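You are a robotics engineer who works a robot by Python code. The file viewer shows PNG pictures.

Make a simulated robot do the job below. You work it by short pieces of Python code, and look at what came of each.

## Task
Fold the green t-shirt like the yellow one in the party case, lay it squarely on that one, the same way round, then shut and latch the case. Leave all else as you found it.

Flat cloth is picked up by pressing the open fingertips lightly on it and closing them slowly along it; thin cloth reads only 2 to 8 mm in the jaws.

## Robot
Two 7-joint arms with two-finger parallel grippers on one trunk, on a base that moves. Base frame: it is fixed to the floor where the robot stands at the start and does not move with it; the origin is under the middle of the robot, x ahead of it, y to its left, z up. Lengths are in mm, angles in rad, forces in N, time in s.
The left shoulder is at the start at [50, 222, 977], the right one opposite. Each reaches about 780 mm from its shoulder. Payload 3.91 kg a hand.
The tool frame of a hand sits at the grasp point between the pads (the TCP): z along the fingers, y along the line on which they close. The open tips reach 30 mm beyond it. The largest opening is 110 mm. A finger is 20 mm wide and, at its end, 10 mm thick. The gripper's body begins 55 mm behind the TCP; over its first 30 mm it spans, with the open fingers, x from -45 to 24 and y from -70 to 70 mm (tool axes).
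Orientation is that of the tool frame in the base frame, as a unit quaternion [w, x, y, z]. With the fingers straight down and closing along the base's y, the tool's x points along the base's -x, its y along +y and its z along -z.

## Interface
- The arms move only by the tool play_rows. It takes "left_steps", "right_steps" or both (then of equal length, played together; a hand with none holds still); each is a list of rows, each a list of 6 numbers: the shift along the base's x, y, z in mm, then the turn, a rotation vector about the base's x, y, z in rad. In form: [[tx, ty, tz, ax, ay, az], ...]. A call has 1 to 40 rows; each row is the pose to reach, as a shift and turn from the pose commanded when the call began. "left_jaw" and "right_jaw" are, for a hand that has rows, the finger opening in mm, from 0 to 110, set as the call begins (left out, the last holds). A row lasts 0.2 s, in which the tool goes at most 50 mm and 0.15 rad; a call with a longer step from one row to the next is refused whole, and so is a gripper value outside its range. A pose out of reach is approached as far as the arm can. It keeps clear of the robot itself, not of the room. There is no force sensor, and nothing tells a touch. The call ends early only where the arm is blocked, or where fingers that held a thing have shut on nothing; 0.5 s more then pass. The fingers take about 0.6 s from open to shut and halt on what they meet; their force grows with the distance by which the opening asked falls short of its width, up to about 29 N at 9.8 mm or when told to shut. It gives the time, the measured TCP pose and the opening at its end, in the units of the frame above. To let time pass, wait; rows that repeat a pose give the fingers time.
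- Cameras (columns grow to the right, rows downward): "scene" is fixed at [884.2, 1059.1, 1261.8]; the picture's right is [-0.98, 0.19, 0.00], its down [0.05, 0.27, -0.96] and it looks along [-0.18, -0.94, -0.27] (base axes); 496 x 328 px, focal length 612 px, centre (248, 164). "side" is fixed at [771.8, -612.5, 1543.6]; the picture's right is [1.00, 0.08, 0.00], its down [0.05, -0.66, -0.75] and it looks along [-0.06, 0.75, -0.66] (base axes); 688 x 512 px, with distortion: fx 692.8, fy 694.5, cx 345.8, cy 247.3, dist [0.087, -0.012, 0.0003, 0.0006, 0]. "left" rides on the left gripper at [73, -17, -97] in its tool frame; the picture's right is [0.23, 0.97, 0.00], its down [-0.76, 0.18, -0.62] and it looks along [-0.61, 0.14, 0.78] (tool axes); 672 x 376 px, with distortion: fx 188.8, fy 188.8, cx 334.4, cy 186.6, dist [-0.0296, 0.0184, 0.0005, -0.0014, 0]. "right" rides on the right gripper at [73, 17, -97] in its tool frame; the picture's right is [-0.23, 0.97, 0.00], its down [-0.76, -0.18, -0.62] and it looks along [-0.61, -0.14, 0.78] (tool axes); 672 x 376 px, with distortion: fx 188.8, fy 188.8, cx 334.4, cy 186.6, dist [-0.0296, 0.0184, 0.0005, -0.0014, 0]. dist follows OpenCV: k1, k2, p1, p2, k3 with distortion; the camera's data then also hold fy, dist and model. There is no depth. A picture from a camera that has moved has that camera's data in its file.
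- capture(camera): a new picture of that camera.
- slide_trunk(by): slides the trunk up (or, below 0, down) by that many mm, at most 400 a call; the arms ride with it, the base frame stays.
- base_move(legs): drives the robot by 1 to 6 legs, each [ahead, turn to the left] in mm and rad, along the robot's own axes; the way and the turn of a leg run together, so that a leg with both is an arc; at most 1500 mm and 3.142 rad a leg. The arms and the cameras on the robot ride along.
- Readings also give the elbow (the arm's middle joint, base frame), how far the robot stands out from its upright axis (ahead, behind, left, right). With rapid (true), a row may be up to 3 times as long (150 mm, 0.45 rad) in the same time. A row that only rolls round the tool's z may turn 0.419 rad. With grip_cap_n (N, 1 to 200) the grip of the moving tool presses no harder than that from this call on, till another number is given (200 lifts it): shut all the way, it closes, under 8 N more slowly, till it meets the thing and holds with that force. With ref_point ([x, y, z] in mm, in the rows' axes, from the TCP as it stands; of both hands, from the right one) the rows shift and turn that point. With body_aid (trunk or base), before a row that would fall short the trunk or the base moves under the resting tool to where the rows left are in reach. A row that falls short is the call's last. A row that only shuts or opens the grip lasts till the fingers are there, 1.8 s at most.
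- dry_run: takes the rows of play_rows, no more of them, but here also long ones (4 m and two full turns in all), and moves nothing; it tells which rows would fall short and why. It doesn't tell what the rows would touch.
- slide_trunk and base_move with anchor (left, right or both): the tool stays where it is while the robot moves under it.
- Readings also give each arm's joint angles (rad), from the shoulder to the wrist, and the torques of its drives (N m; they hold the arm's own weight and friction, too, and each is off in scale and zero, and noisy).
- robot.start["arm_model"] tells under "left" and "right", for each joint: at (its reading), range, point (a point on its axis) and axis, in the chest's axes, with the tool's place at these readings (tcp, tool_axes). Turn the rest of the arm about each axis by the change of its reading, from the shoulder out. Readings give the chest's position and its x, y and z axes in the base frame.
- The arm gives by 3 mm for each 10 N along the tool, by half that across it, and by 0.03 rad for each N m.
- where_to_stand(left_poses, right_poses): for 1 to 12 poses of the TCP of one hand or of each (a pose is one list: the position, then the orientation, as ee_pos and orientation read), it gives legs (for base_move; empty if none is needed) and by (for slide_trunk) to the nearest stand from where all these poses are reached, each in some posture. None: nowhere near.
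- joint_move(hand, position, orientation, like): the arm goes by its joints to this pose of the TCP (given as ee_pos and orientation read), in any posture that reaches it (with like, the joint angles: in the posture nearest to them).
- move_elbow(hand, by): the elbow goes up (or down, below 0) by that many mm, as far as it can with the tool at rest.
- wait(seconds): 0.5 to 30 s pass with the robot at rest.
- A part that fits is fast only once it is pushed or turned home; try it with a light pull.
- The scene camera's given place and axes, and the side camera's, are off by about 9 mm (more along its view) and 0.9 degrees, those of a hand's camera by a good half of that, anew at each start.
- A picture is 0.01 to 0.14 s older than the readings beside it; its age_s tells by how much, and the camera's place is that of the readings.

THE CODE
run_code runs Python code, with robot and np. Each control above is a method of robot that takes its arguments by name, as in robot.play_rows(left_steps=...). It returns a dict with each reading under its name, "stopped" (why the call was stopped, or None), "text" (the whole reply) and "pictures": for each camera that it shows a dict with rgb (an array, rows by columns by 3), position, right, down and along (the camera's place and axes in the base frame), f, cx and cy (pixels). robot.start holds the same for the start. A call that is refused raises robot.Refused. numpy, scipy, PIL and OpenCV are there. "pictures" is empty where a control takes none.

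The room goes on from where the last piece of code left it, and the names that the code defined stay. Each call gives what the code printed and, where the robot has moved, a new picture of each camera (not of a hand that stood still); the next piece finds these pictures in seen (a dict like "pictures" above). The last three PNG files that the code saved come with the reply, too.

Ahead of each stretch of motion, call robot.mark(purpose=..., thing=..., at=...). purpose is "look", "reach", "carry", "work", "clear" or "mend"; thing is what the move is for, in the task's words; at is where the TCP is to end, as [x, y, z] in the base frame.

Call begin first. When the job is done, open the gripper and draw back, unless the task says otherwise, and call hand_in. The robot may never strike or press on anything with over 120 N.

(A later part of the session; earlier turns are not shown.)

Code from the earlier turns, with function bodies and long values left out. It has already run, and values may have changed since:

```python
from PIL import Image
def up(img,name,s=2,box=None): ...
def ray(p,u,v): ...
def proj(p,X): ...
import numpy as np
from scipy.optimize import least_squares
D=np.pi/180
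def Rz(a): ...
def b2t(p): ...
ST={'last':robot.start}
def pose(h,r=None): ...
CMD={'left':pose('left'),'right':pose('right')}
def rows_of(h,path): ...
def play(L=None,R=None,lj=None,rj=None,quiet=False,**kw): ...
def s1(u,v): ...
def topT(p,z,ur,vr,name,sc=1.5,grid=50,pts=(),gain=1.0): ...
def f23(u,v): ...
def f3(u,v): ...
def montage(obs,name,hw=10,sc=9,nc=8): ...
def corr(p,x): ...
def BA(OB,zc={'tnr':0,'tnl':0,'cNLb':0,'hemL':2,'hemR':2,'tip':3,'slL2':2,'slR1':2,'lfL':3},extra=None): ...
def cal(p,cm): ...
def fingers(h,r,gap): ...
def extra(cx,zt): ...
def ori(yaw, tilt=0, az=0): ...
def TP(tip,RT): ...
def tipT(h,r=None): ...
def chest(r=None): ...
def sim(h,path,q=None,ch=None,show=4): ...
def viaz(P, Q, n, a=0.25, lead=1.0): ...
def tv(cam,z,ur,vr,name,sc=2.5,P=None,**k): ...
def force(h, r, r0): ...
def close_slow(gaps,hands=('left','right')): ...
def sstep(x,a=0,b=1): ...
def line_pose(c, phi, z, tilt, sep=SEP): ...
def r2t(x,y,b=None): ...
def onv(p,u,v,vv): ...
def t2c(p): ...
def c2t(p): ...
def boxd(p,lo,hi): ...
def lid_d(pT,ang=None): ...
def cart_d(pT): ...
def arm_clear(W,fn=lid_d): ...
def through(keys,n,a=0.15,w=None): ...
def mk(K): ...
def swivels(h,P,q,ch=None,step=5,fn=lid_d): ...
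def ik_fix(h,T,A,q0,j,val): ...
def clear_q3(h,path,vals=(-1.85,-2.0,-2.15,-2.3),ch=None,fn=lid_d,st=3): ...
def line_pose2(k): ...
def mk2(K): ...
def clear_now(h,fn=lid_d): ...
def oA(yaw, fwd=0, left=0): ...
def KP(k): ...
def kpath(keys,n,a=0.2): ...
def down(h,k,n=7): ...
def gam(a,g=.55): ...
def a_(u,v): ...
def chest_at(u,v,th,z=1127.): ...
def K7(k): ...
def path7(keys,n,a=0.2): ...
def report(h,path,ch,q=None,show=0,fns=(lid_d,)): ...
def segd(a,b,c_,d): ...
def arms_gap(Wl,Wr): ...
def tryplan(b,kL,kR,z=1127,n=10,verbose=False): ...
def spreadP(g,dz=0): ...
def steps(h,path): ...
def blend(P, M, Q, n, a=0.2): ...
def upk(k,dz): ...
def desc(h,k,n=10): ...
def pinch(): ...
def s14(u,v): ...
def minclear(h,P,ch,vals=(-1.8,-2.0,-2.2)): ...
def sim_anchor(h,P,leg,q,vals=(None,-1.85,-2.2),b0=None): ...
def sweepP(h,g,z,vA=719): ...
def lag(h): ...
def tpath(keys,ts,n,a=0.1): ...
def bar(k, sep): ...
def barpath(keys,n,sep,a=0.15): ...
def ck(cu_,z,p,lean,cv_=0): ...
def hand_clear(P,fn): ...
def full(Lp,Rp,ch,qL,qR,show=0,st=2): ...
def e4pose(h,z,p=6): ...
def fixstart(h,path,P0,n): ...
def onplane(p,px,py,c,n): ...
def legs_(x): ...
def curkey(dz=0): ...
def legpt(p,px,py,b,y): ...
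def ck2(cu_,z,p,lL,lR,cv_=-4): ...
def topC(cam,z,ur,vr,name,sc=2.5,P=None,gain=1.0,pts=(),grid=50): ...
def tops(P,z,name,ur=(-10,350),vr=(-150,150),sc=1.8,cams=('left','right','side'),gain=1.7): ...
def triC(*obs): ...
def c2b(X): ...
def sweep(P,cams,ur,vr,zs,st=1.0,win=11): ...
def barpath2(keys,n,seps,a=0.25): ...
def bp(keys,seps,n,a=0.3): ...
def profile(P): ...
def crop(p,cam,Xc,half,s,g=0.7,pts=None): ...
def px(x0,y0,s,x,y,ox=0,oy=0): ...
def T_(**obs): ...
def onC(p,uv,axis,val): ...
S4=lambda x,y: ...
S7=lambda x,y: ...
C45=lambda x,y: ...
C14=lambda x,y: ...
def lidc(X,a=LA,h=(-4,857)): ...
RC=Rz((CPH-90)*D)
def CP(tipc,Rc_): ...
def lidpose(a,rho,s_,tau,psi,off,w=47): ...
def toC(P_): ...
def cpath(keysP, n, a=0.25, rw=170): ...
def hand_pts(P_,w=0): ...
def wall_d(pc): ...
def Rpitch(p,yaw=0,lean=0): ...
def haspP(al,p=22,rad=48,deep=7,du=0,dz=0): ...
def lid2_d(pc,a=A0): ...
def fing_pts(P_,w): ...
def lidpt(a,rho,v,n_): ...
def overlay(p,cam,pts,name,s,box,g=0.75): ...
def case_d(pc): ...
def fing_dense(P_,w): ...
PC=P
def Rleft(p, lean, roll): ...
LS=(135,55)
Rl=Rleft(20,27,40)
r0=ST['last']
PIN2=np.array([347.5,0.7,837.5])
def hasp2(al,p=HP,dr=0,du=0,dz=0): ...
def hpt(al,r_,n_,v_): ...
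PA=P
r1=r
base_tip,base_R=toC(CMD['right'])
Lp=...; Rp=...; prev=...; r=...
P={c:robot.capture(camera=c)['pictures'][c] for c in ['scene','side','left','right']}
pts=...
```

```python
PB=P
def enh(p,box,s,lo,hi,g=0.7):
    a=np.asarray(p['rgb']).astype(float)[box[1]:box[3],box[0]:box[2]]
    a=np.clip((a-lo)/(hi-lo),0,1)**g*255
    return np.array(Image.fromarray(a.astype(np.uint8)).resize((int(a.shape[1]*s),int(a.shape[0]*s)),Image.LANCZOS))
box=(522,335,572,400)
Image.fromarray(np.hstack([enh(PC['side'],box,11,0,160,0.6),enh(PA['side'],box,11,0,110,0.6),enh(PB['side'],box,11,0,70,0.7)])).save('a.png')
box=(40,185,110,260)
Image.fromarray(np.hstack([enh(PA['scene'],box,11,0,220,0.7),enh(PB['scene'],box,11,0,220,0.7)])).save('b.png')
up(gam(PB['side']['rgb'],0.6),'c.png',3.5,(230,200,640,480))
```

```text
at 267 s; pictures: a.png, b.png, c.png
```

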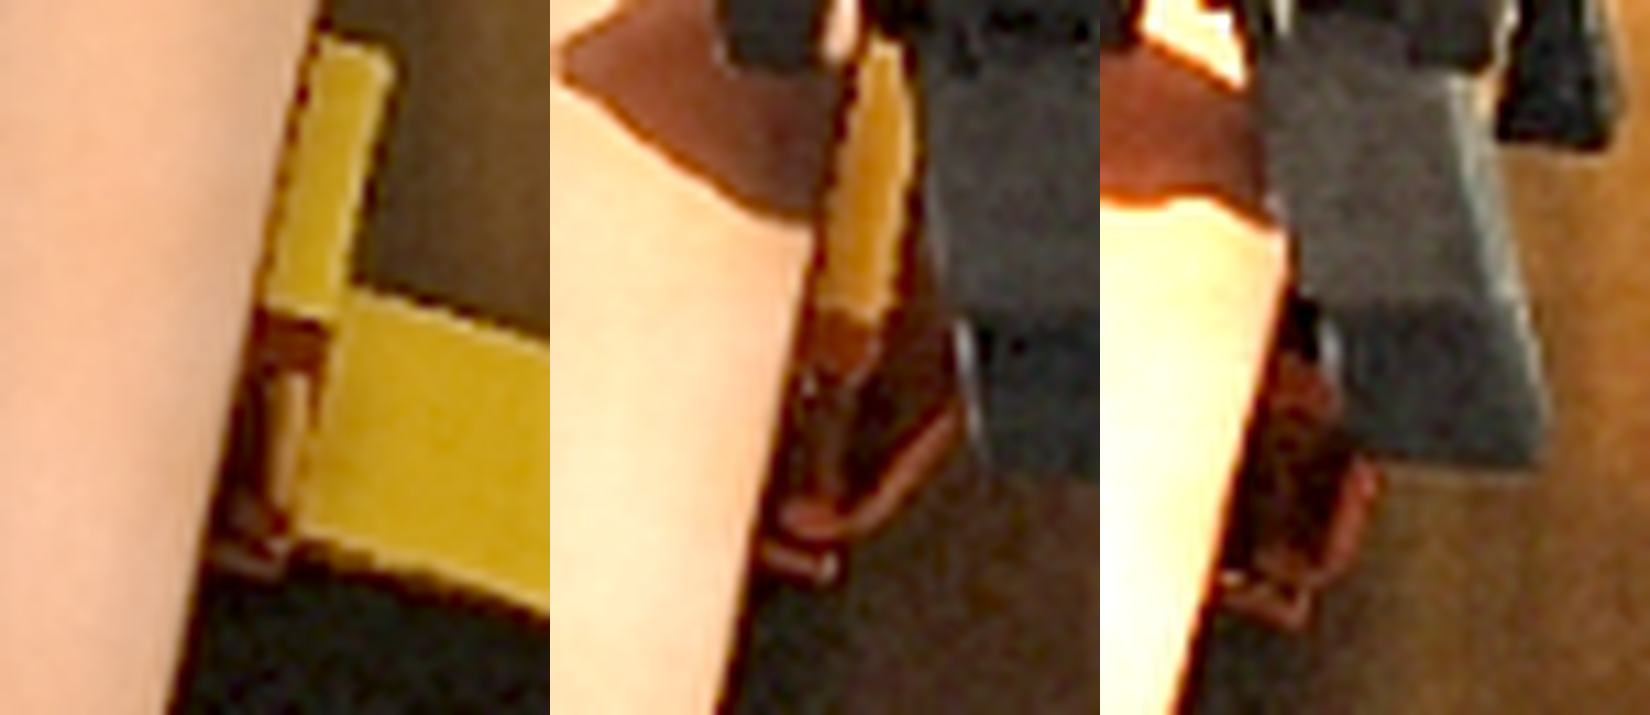

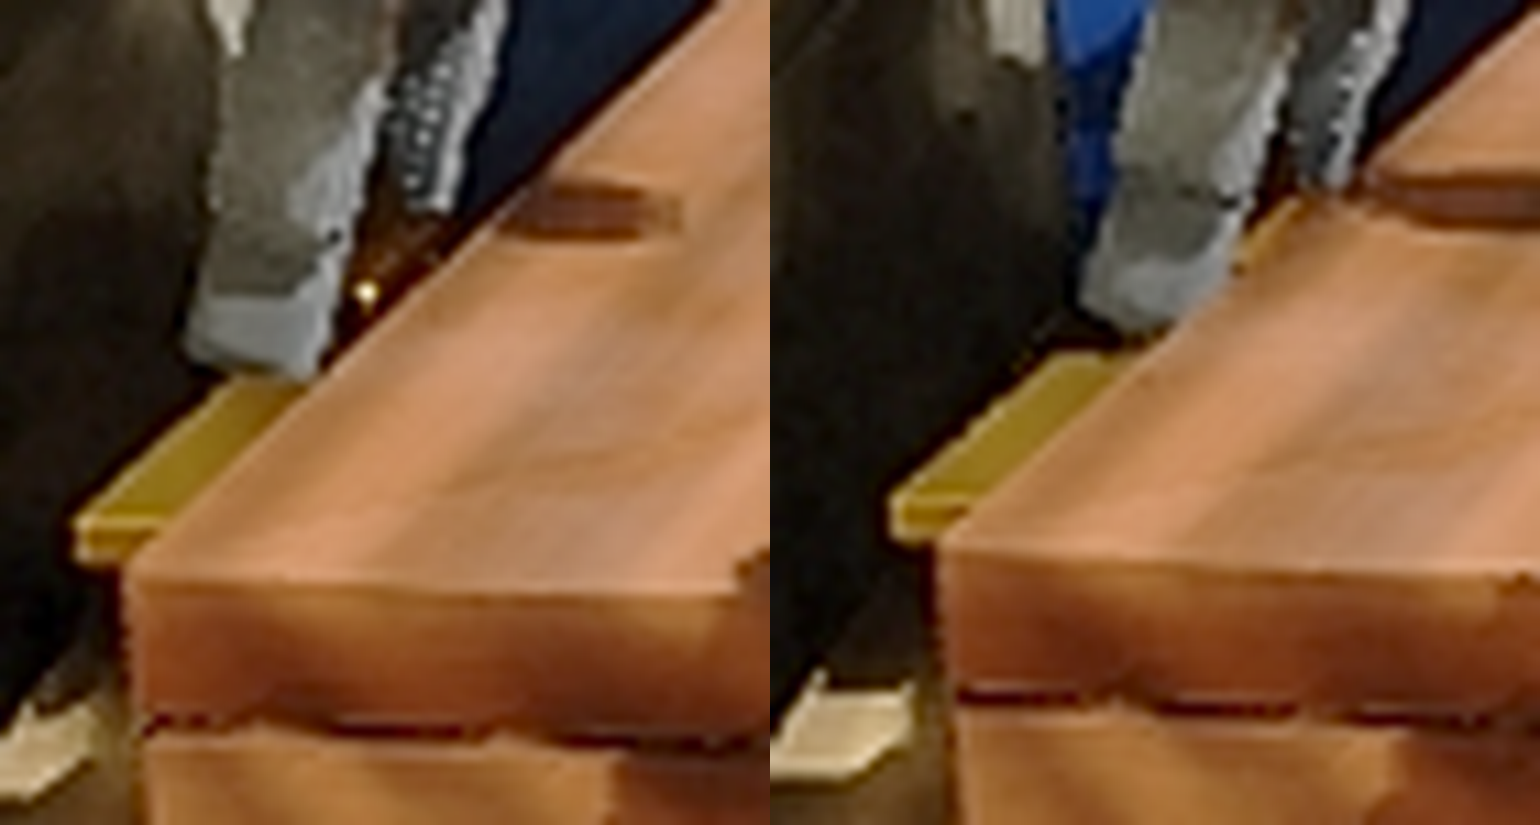

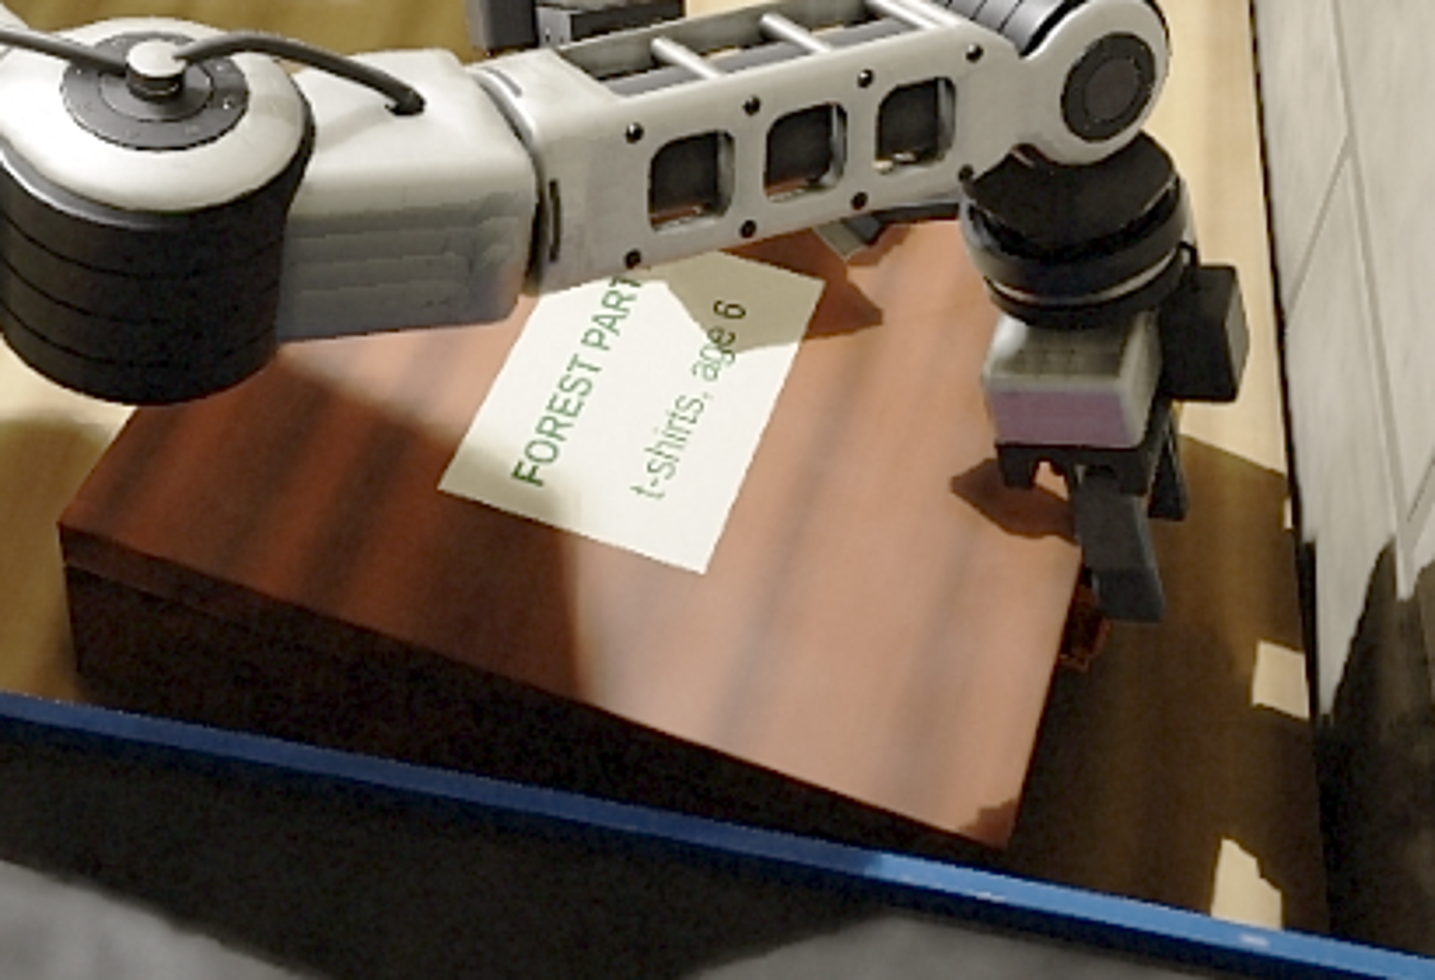

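```python
def onplaneC(p,uv,c_,n_):
    o,r=ray(p,*uv);a=t2c(b2t(o));b=t2c(b2t(o+r))-a;return a+b*((c_-a)@n_)/(b@n_)
# case pose from label and lid corners in the side camera, before and now
ps=cal(PB['side'],'side')
bef=[px(230,180,3.5,*p) for p in ((839,344),(734,638),(1043,906))];now_=[px(230,200,3.5,*p) for p in ((825,281),(704,574),(1006,850))]
Bf=np.array([onC(ps,p,2,880.5) for p in bef]);Nw=np.array([onC(ps,p,2,880.5) for p in now_]);print(Bf,Nw)
extra_=onC(ps,px(230,200,3.5,59,521),2,880.5);print('rear right now',extra_)
Bf=np.r_[Bf,[[0,-146,880.5]]];Nw=np.r_[Nw,[extra_]]
def fit2(Bf,Nw):
    f=lambda x:((Bf[:,:2]@Rz(x[2])[:2,:2].T+x[:2])-Nw[:,:2]).ravel();res=least_squares(f,[0,0,0]);return res.x,res.fun.round(1)
x,e=fit2(Bf[:3],Nw[:3]);print(x[:2],x[2]/D,e);x4,e=fit2(Bf,Nw);print(x4[:2],x4[2]/D,e)
unmove=lambda X,x:np.r_[Rz(-x[2])[:2,:2]@(X[:2]-x[:2]),X[2]]
tB,RB=toC(pose('right',ST['last']));print('hand',tB,RB.round(2),'in case',unmove(tB,x))
prB=cal(PB['right'],'right');prA=cal(PA['right'],'right')
for nm,(X_,Y_),sg in (('tip L',(770,517),1),('tip R',(420,590),-1),('hook top base L',(742,388),1)):
    Xc=onplaneC(prB,px(250,100,7,X_,Y_),tB+sg*19.95*RB[:,1],RB[:,1]);print('B',nm,unmove(Xc,x).round(1),'tool',(RB.T@(Xc-tB)).round(1))
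tA=np.array([371.54,1.28,868.74]);RA=Rpitch(17)
for nm,(X_,Y_),sg in (('tip L',(800,556),1),('tip R',(290,662),-1),('hook edge L',(757,298),1),('hook edge R',(240,408),-1),('hook base L',(763,358),1)):
    Xc=onplaneC(prA,px(280,120,10,X_,Y_),tA+sg*19.95*RA[:,1],RA[:,1]);print('A',nm,Xc.round(1),'tool',(RA.T@(Xc-tA)).round(1))
# the lid's front edge in the hand camera: height if it lies at c_u 339.5
for nm,p,uvs,xx in (('A',prA,[px(280,120,10,0,362),px(280,120,10,900,170)],np.zeros(3)),('B',prB,[px(250,100,7,100,482),px(250,100,7,1000,292)],x)):
    print(nm,'lid edge',[[unmove(onC(p,uv,2,z),xx).round(1)[0] for z in (880,882,884)] for uv in uvs])
```

```text
[[ 219.5   81.3  880.5]
 [ 219.8  -78.9  880.5]
 [ 338.1 -147.9  880.5]] [[ 215.3   75.4  880.5]
 [ 210.8  -85.3  880.5]
 [ 328.3 -157.3  880.5]]
rear right now [ -11.2 -144.7  880.5]
[-6.33 -0.55] -1.4805051231934867 [-0.1 -0.4  0.6  0.2 -0.5  0.2]
[-6.25  0.77] -1.7401133828670177 [ 0.3 -0.   0.3  0.5 -1.1 -0.   0.5 -0.5]
hand [353.15  -8.7  873.46] [[-0.94  0.03  0.34]
 [ 0.03  1.   -0.01]
 [-0.34  0.   -0.94]] in case [359.57   1.15 873.46]
B tip L [-623.6   21.5 1586. ] tool [  685.5    20.  -1002.3]
B tip R [359.2 -18.8 892.5] tool [ -6.1 -20.  -18.1]
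B hook top base L [ 101.    21.2 1096.7] tool [ 168.2   20.  -297.3]
A tip L [  84.2   21.2 1108.1] tool [ 204.8   20.  -312.9]
A tip R [370.4 -18.7 890.9] tool [ -5.4 -20.  -21.6]
A hook edge L [539.6  21.2 694. ] tool [-109.6   20.   216.3]
A hook edge R [358.6 -18.7 875.3] tool [ 10.5 -20.  -10. ]
A hook base L [  63.4   21.2 1159.3] tool [ 209.7   20.  -367.9]
A lid edge [[np.float64(344.6), np.float64(342.8), np.float64(341.0)], [np.float64(345.3), np.float64(343.5), np.float64(341.7)]]
B lid edge [[np.float64(344.8), np.float64(342.6), np.float64(340.4)], [np.float64(345.3), np.float64(343.1), np.float64(341.0)]]
at 267 s; pictures: none, as the robot has not moved
```

```python
XC=x4.copy();Rn=Rz(XC[2])@Rpitch(17)
t_now=t2c(tipT('right'));tc,Rc_=toC(CMD['right'])
goal=CP(t_now+[0.3,0,0],Rn)
Rp=cpath([CMD['right'],goal],3,a=0.3)
Lp=cpath([CMD['left'],CP([134.5,54,878],Rl)],3,a=0.3)
r=play(Lp,Rp,quiet=True);r2=r;t2_=t2c(tipT('right'));print(r['t'],t2_,toC(CMD['right'])[0],(RC.T@force('right',r,r1)).round(1))
PD={c:robot.capture(camera=c)['pictures'][c] for c in ['side','right']}
Rp=[CP(t_now+[0.3+d_,0,0],Rn) for d_ in (1.5,3)]
r=play(None,Rp,quiet=True);print(r['t'],t2c(tipT('right')),toC(CMD['right'])[0],(RC.T@force('right',r,r1)).round(1),(RC.T@force('right',r,r2)).round(1))
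P={c:robot.capture(camera=c)['pictures'][c] for c in ['scene','side','left','right']};PE=P
box=(522,335,572,400)
Image.fromarray(np.hstack([enh(p['side'],box,11,0,70,0.7) for p in (PB,PD,PE)])).save('a.png')
box=(285,130,385,200)
Image.fromarray(np.vstack([enh(p['right'],box,7,0,230,0.7) for p in (PB,PD,PE)])).save('b.png')
```

```text
267.7 [352.94  -8.71 873.17] [353.45  -8.7  873.46] [-3.2 -3.2  1.3]
268.4 [353.09  -8.8  873.22] [356.45  -8.7  873.46] [-12.2  -3.2   1.6] [-9.1 -0.   0.3]
at 268 s; pictures: scene, side, a.png, b.png
```

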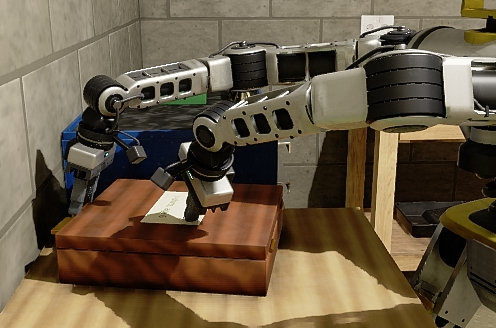

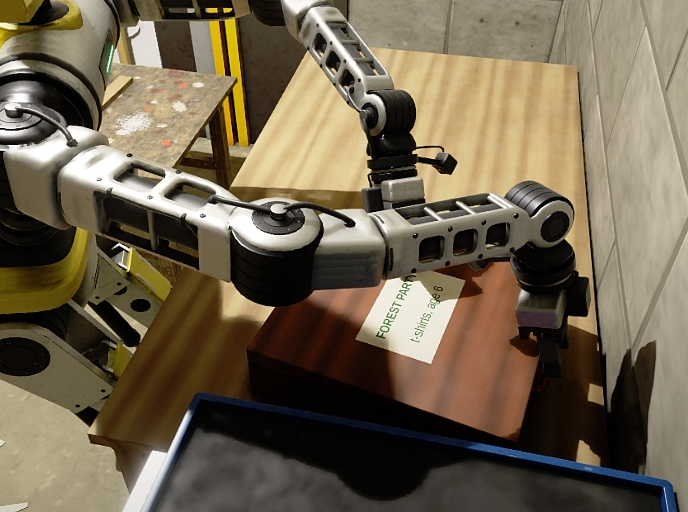

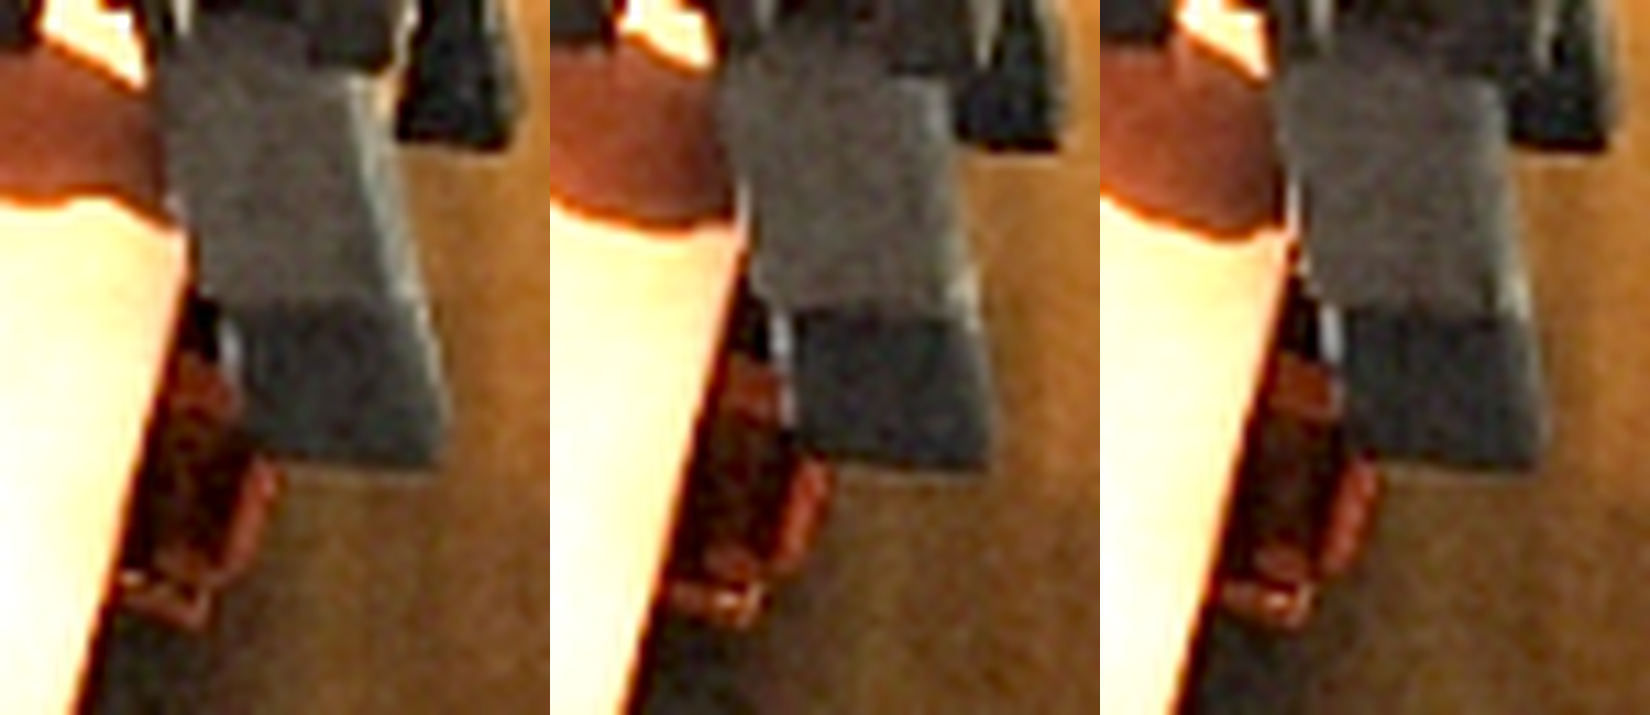

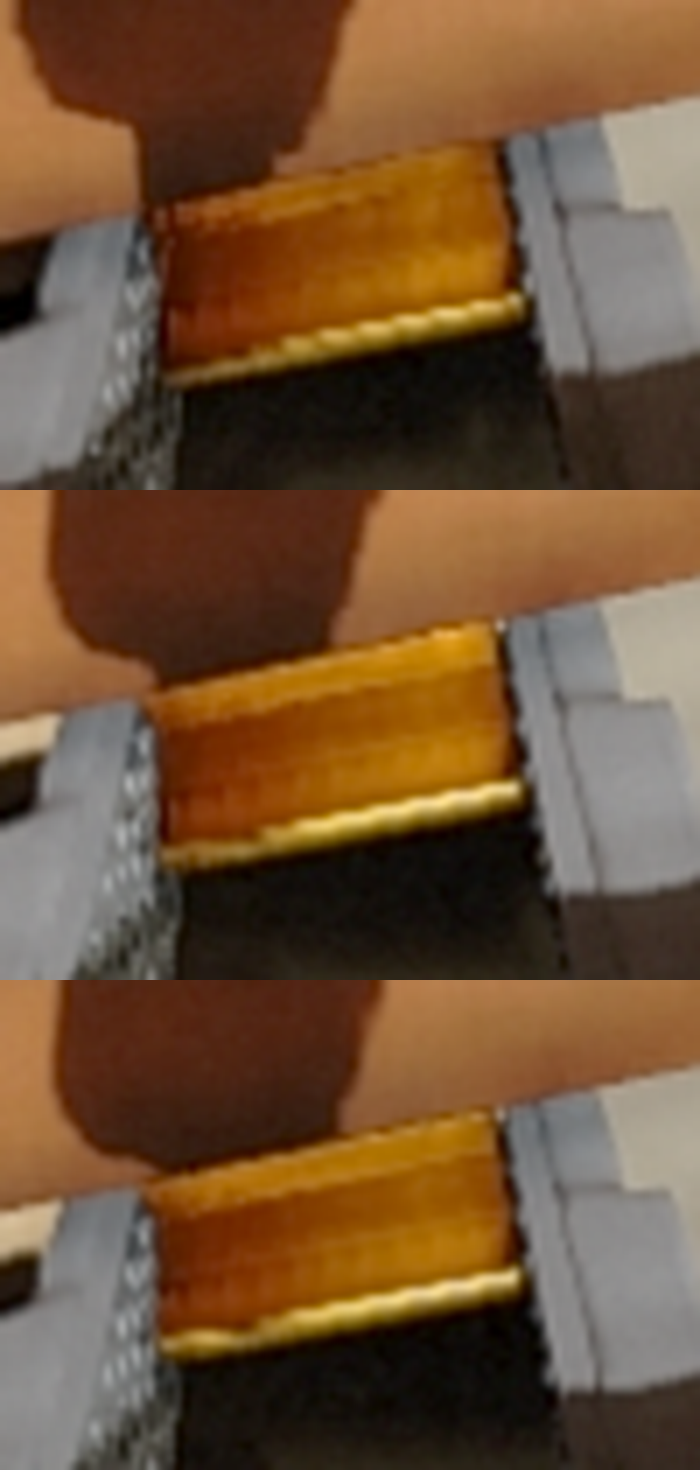

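```python
tn=t_now+[0.3,0,0]
ks_=[tn,tn,tn+[1,0,10],tn+[4,0,28],tn+[8,0,46],tn+[10,0,54]]
Rp=[CP(k,Rn) for k in ks_]
robot.mark(purpose='clear',thing='latch of the party case',at=[float(x) for x in Rp[-1][0]])
r=play(None,Rp,rj=58)
P={c:robot.capture(camera=c)['pictures'][c] for c in ['scene','side','left','right']};PF=P
box=(522,315,582,400)
Image.fromarray(np.hstack([enh(P['side'],box,12,0,200,0.6),enh(P['side'],box,12,0,90,0.7)])).save('a.png')
X=[345,-8,885]
Image.fromarray(np.hstack([crop(P['right'],'right',X,45,9,0.7),crop(P['scene'],'scene',X,27,15,0.6)])).save('b.png')
```

```text
t 270.6 stopped None base [293.5, 189.2, 0.218] chest [292.0, 190.1, 1134.9] out [670.0, 290.0, 290.0, 430.0]
  left tcp(T) [348.2 291.8 914.9] gap 0.0 elbow(T) [ 102.  577. 1151.] q [ 1.65 -0.12 -1.94  1.1  -1.04  0.72  1.11] tq [ 4.7   0.08 -2.42 -0.78 -0.71  0.72  0.02]
  right tcp(T) [563.  180.6 956.1] gap 57.8 elbow(T) [ 256.   55. 1133.] q [ 1.56  0.6  -1.54  0.81 -1.8   1.37 -2.37] tq [16.85 -0.18  3.74 -0.72 -0.17 -0.31  0.11]
at 271 s; pictures: scene, right, side, a.png, b.png
```

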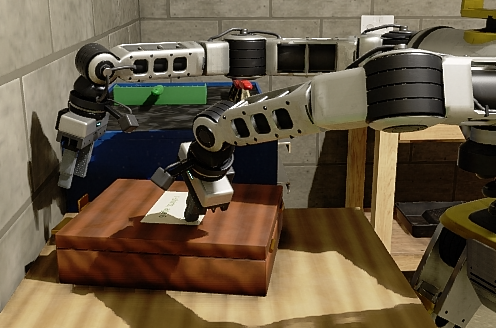

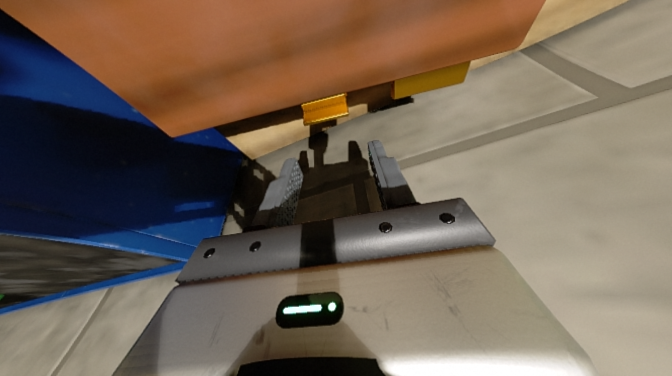

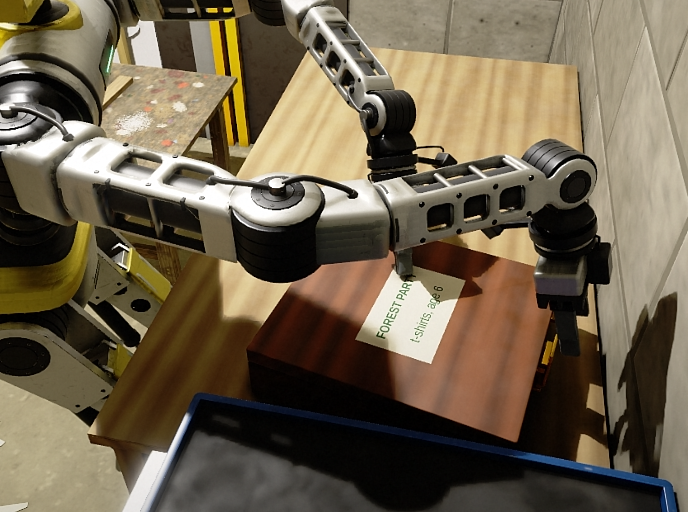

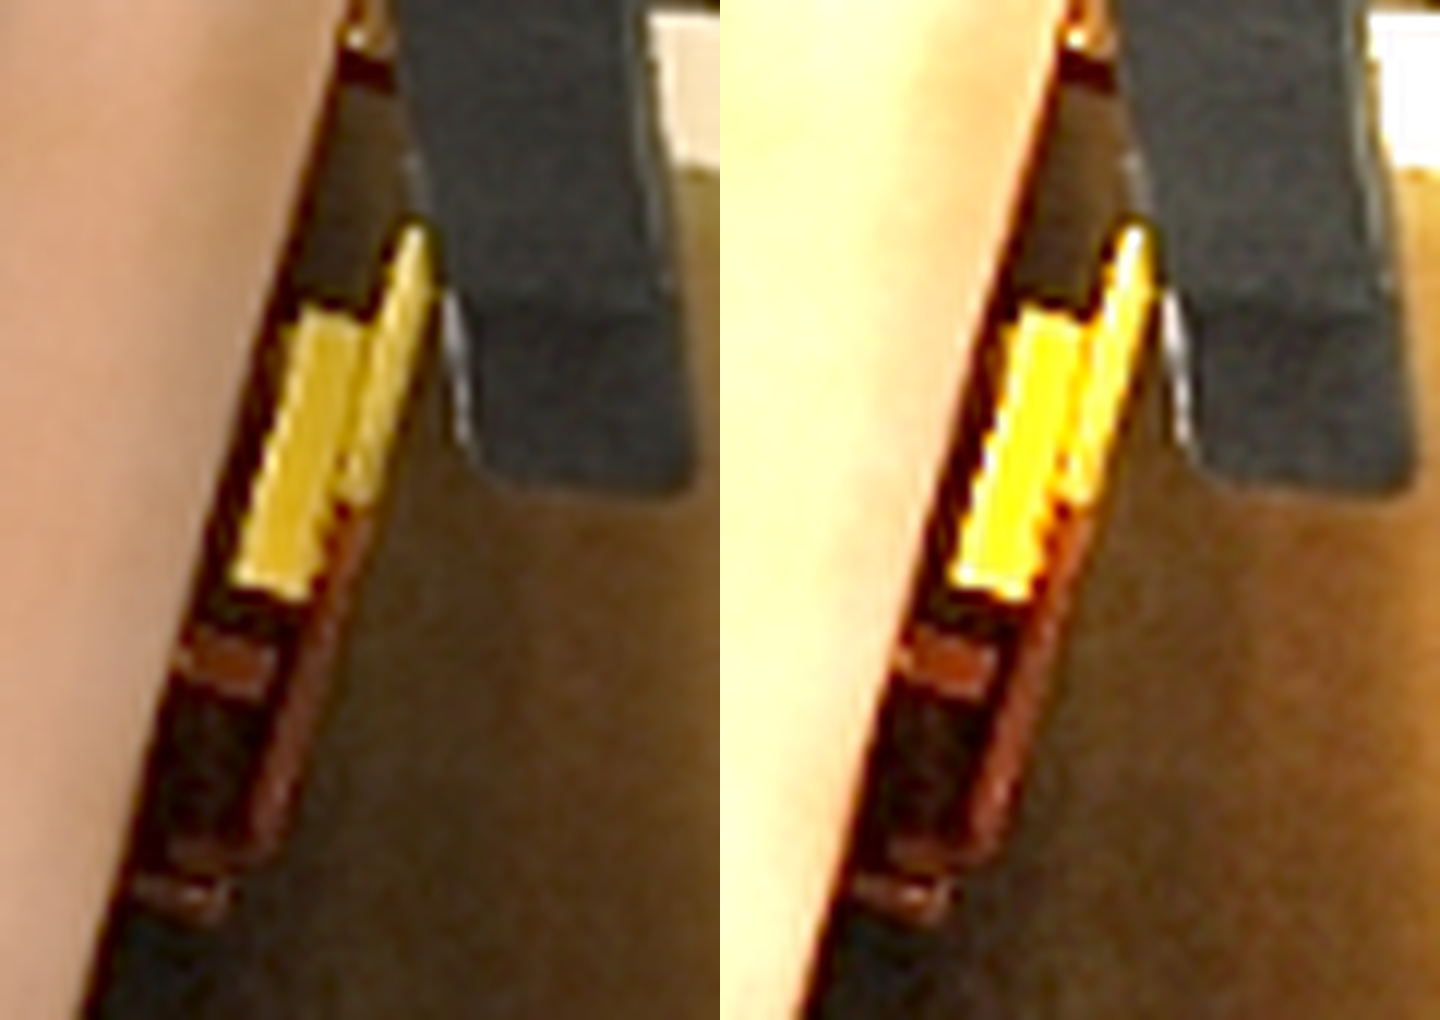

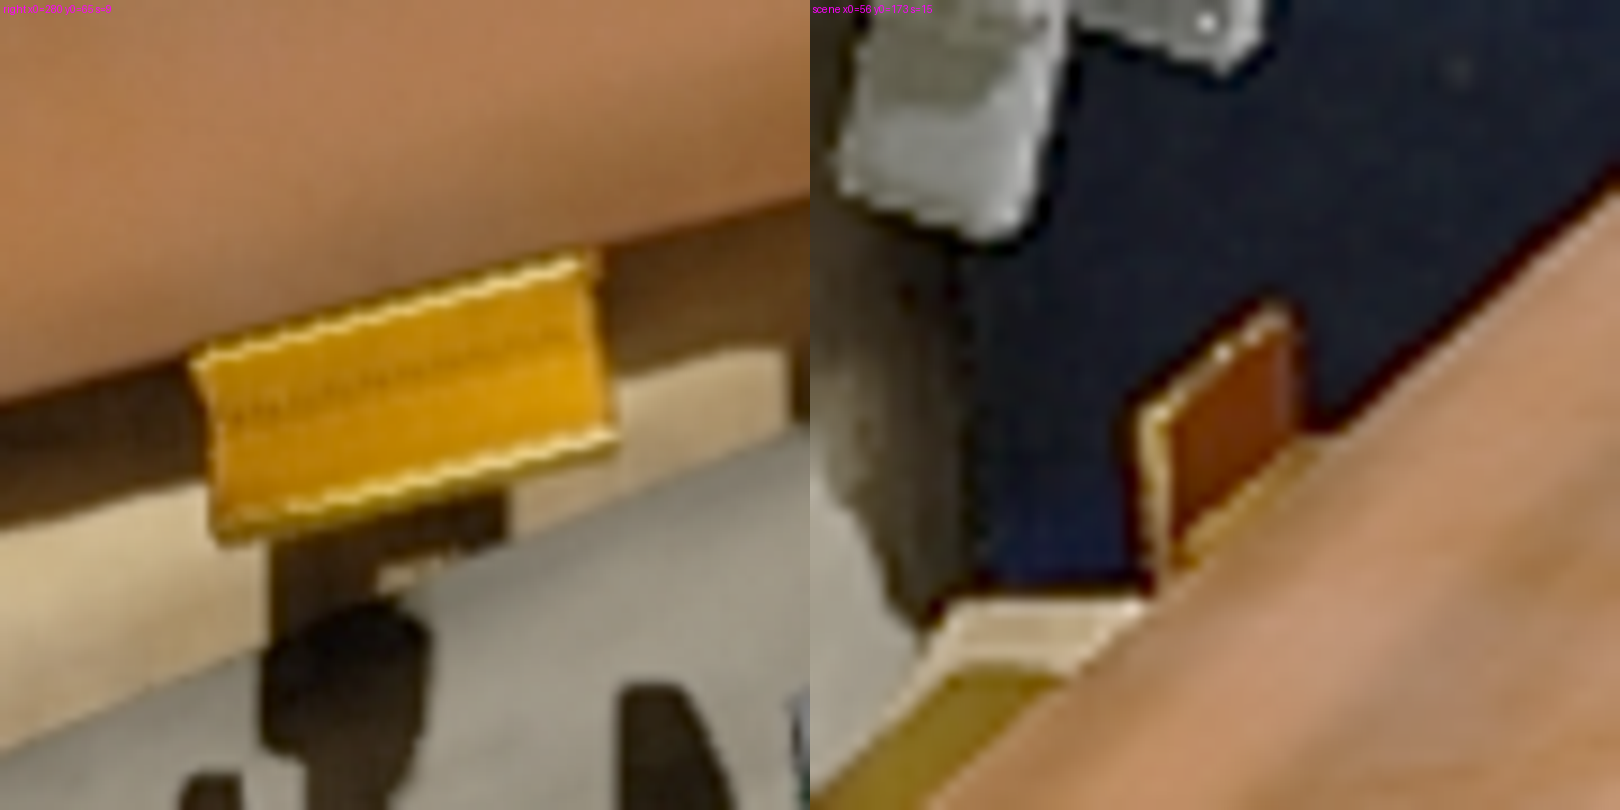

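```python
ps=cal(PF['side'],'side');pc=cal(PF['scene'],'scene');pr=cal(PF['right'],'right')
S12=lambda x_,y_:px(522,315,12,x_,y_)
uvr=proj(pr,c2b([345,-8,885]))[0];uvc=proj(pc,c2b([345,-8,885]))[0];xr,yr=int(round(uvr[0]-45)),int(round(uvr[1]-45));xc,yc=int(round(uvc[0]-27)),int(round(uvc[1]-27))
for nm,a,b in (('tip left',(415,228),(1152,412)),('tip right',(360,497),(1277,312))):
    X_,e=triC((ps,*S12(*a)),(pc,*px(xc,yc,15,b[0],b[1],810,0)));print(nm,unmove(X_,XC).round(1),e)
nC=Rz(XC[2])@[0,1,0]
def onside(xy,v_):
    c_=np.r_[Rz(XC[2])[:2,:2]@[340,v_]+XC[:2],850];return unmove(onplaneC(ps,S12(*xy),c_,nC),XC).round(1)
for nm,xy,v_ in (('plate top',(360,505),-19),('plate mid',(312,680),-19),('plate foot',(268,850),-19),('hook inner top',(233,582),-19),('hook root top',(305,597),-19),('keeper outer top',(277,655),-22),('keeper root top',(180,640),-22),('keeper outer bottom',(262,697),-22),('pin',(195,845),-21)):
    print(nm,onside(xy,v_))
print('lid edge',[unmove(onC(ps,S12(*xy),2,880.5),XC).round(1) for xy in ((330,60),(85,1000))])
print('case moved by',np.r_[Rz(XC[2])[:2,:2]@[170,0]+XC[:2]]-[170,0],XC[2]/D)
box=(45,175,300,305);Image.fromarray(enh(PF['scene'],box,5.5,0,230,0.7)).save('a.png')
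```

```text
tip left [352.   19.4 891.8] [1.2, 1.2]
tip right [352.7 -19.3 891.3] [0.6, 0.6]
plate top [352.3 -19.  889.5]
plate mid [352.6 -19.  862.1]
plate foot [353.  -19.  834.5]
hook inner top [342.7 -19.  872.9]
hook root top [349.7 -19.  873.9]
keeper outer top [348.6 -22.  867.6]
keeper root top [339.2 -22.  865.4]
keeper outer bottom [348.3 -22.  860.7]
pin [345.9 -21.  834.1]
lid edge [array([338.6,  50.8, 880.5]), array([339.1, -83.4, 880.5])]
case moved by [-6.33 -4.39] -1.7401133828670177
at 271 s; pictures: a.png
```

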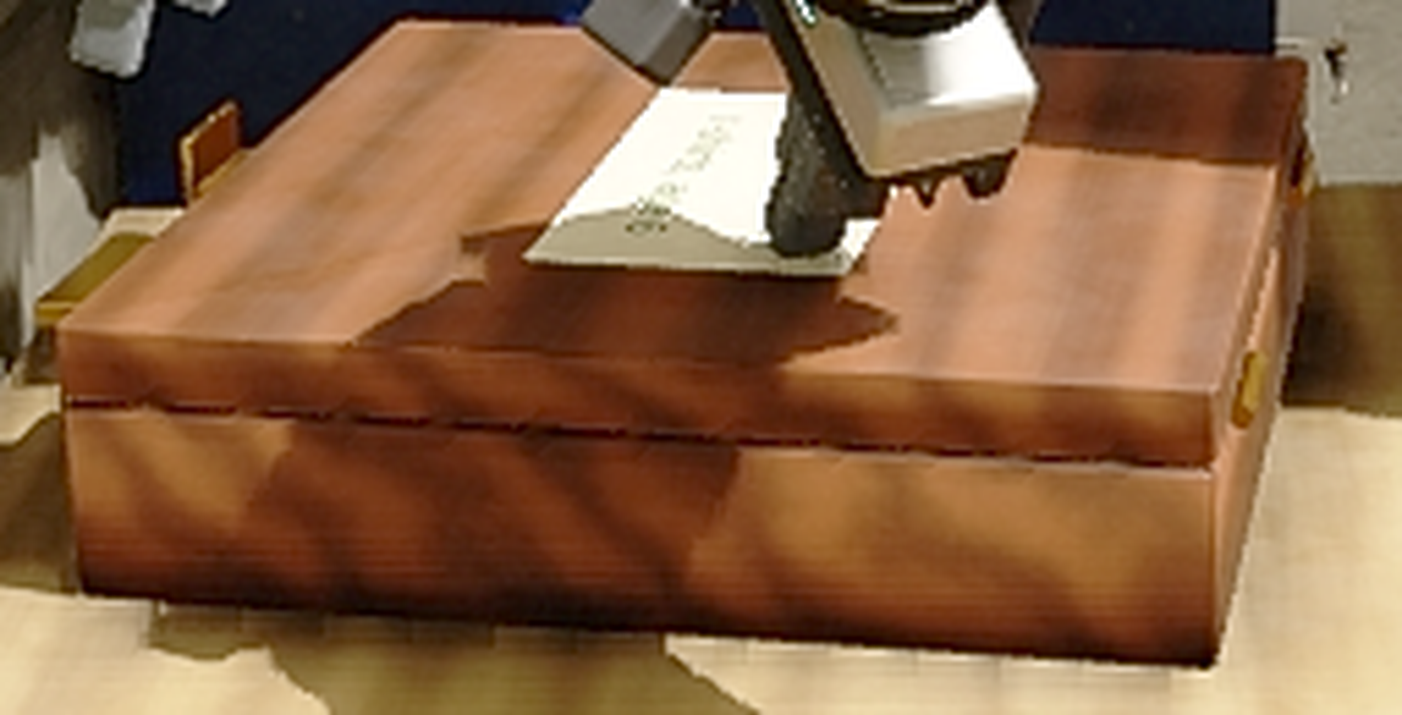

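```python
Lp=cpath([CMD['left'],CP([134,54,895],Rl),CP([122,75,960],Rl),CP([40,215,1060],Rleft(20,27,55))],11,a=0.3)
Rp=cpath([CMD['right'],CP([340,-25,985],Rn),CP([215,-120,1075],Rpitch(22))],11,a=0.3)
print(steps('left',Lp),steps('right',Rp))
a=sim('left',Lp,show=5);b=sim('right',Rp,show=5)
print('arms',min(round(arms_gap(x_[1],y_[1])) for x_,y_ in zip(a,b)),'hands',min(round(np.linalg.norm(hand_pts(x_)[:,None]-hand_pts(y_)[None],axis=-1).min()) for x_,y_ in zip(Lp,Rp)),'cart',min(round(arm_clear(W,cart_d)) for q,W in b))
d=robot.dry_run(left_steps=rows_of('left',Lp),right_steps=rows_of('right',Rp));print(d['text'])
print([round(toC(P_)[0][2]) for P_ in Lp])
```

```text
(np.float64(38.2), np.float64(0.064)) (np.float64(34.2), np.float64(0.022))
l 0 e 0.1 0.0 q [ 1.64 -0.13 -1.95  1.09 -1.05  0.73  1.11] elb [ 100.  573. 1149.] wr [ 305.  387. 1068.]
l 5 e 0.0 0.0 q [ 1.9   0.13 -1.85  1.34 -0.95  0.89  1.18] elb [  66.  640. 1226.] wr [ 281.  450. 1192.]
l 10 e 0.1 0.0 q [ 2.02  0.47 -1.85  1.55 -0.87  1.02  1.28] elb [  -2.  722. 1250.] wr [ 238.  561. 1244.]
r 0 e 0.0 0.0 q [ 1.57  0.61 -1.54  0.83 -1.8   1.38 -2.36] elb [ 253.   52. 1136.] wr [ 507.  191. 1143.]
r 5 e 0.0 0.0 q [ 1.75  0.89 -1.5   1.32 -1.77  1.62 -2.2 ] elb [ 223.  -29. 1173.] wr [ 434.  156. 1241.]
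r 10 e 0.0 0.0 q [ 1.86  1.22 -1.44  1.81 -1.72  1.76 -2.09] elb [ 163. -108. 1173.] wr [ 326.  106. 1279.]
arms 171 hands 82 cart 125
every row is in reach
[884, 900, 928, 960, 985, 1008, 1028, 1045, 1055, 1059, 1060]
at 271 s; pictures: scene, side
```

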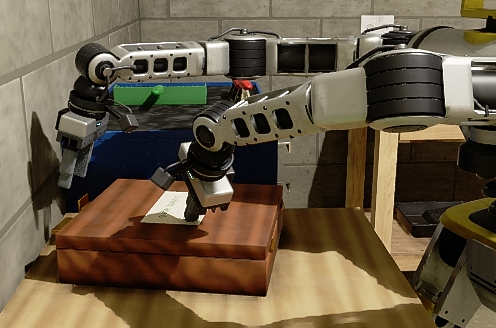

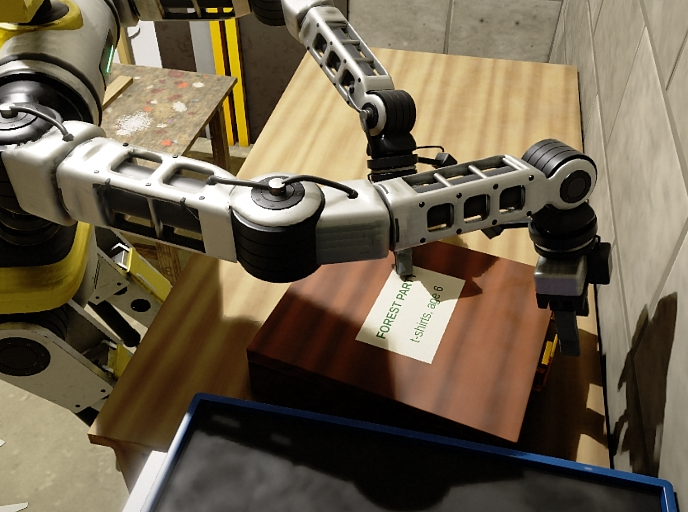

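```python
robot.mark(purpose='clear',thing='party case',at=[float(x_) for x_ in Lp[-1][0]])
r=play(Lp[:3],Rp[:3],quiet=True)
r=play(Lp[3:],Rp[3:],lj=80,rj=80)
P={c:robot.capture(camera=c)['pictures'][c] for c in ['scene','side','left','right']}
up(gam(P['side']['rgb'],0.7),'a.png',3.5,(230,190,640,480))
Image.fromarray(np.hstack([enh(PF['side'],(522,315,582,400),9,0,200,0.6),enh(P['side'],(522,315,582,400),9,0,200,0.6)])).save('b.png')
up(gam(P['scene']['rgb'],0.8),'c.png',3)
```

```text
t 275.1 stopped None base [293.5, 189.2, 0.218] chest [293.7, 189.7, 1134.8] out [560.0, 290.0, 410.0, 560.0]
  left tcp(T) [ 281.2  467.  1085.1] gap 79.9 elbow(T) [  -1.  724. 1246.] q [ 2.01  0.48 -1.83  1.56 -0.88  1.03  1.29] tq [ 9.82 -0.67  4.92 -2.24  0.23 -0.34  0.02]
  right tcp(T) [ 395.8   94.7 1103. ] gap 79.9 elbow(T) [ 166. -108. 1170.] q [ 1.84  1.22 -1.41  1.82 -1.72  1.77 -2.08] tq [10.24 -2.89  5.35 -1.74 -0.31 -0.2   0.07]
at 275 s; pictures: scene, right, left, side, a.png, b.png, c.png
```

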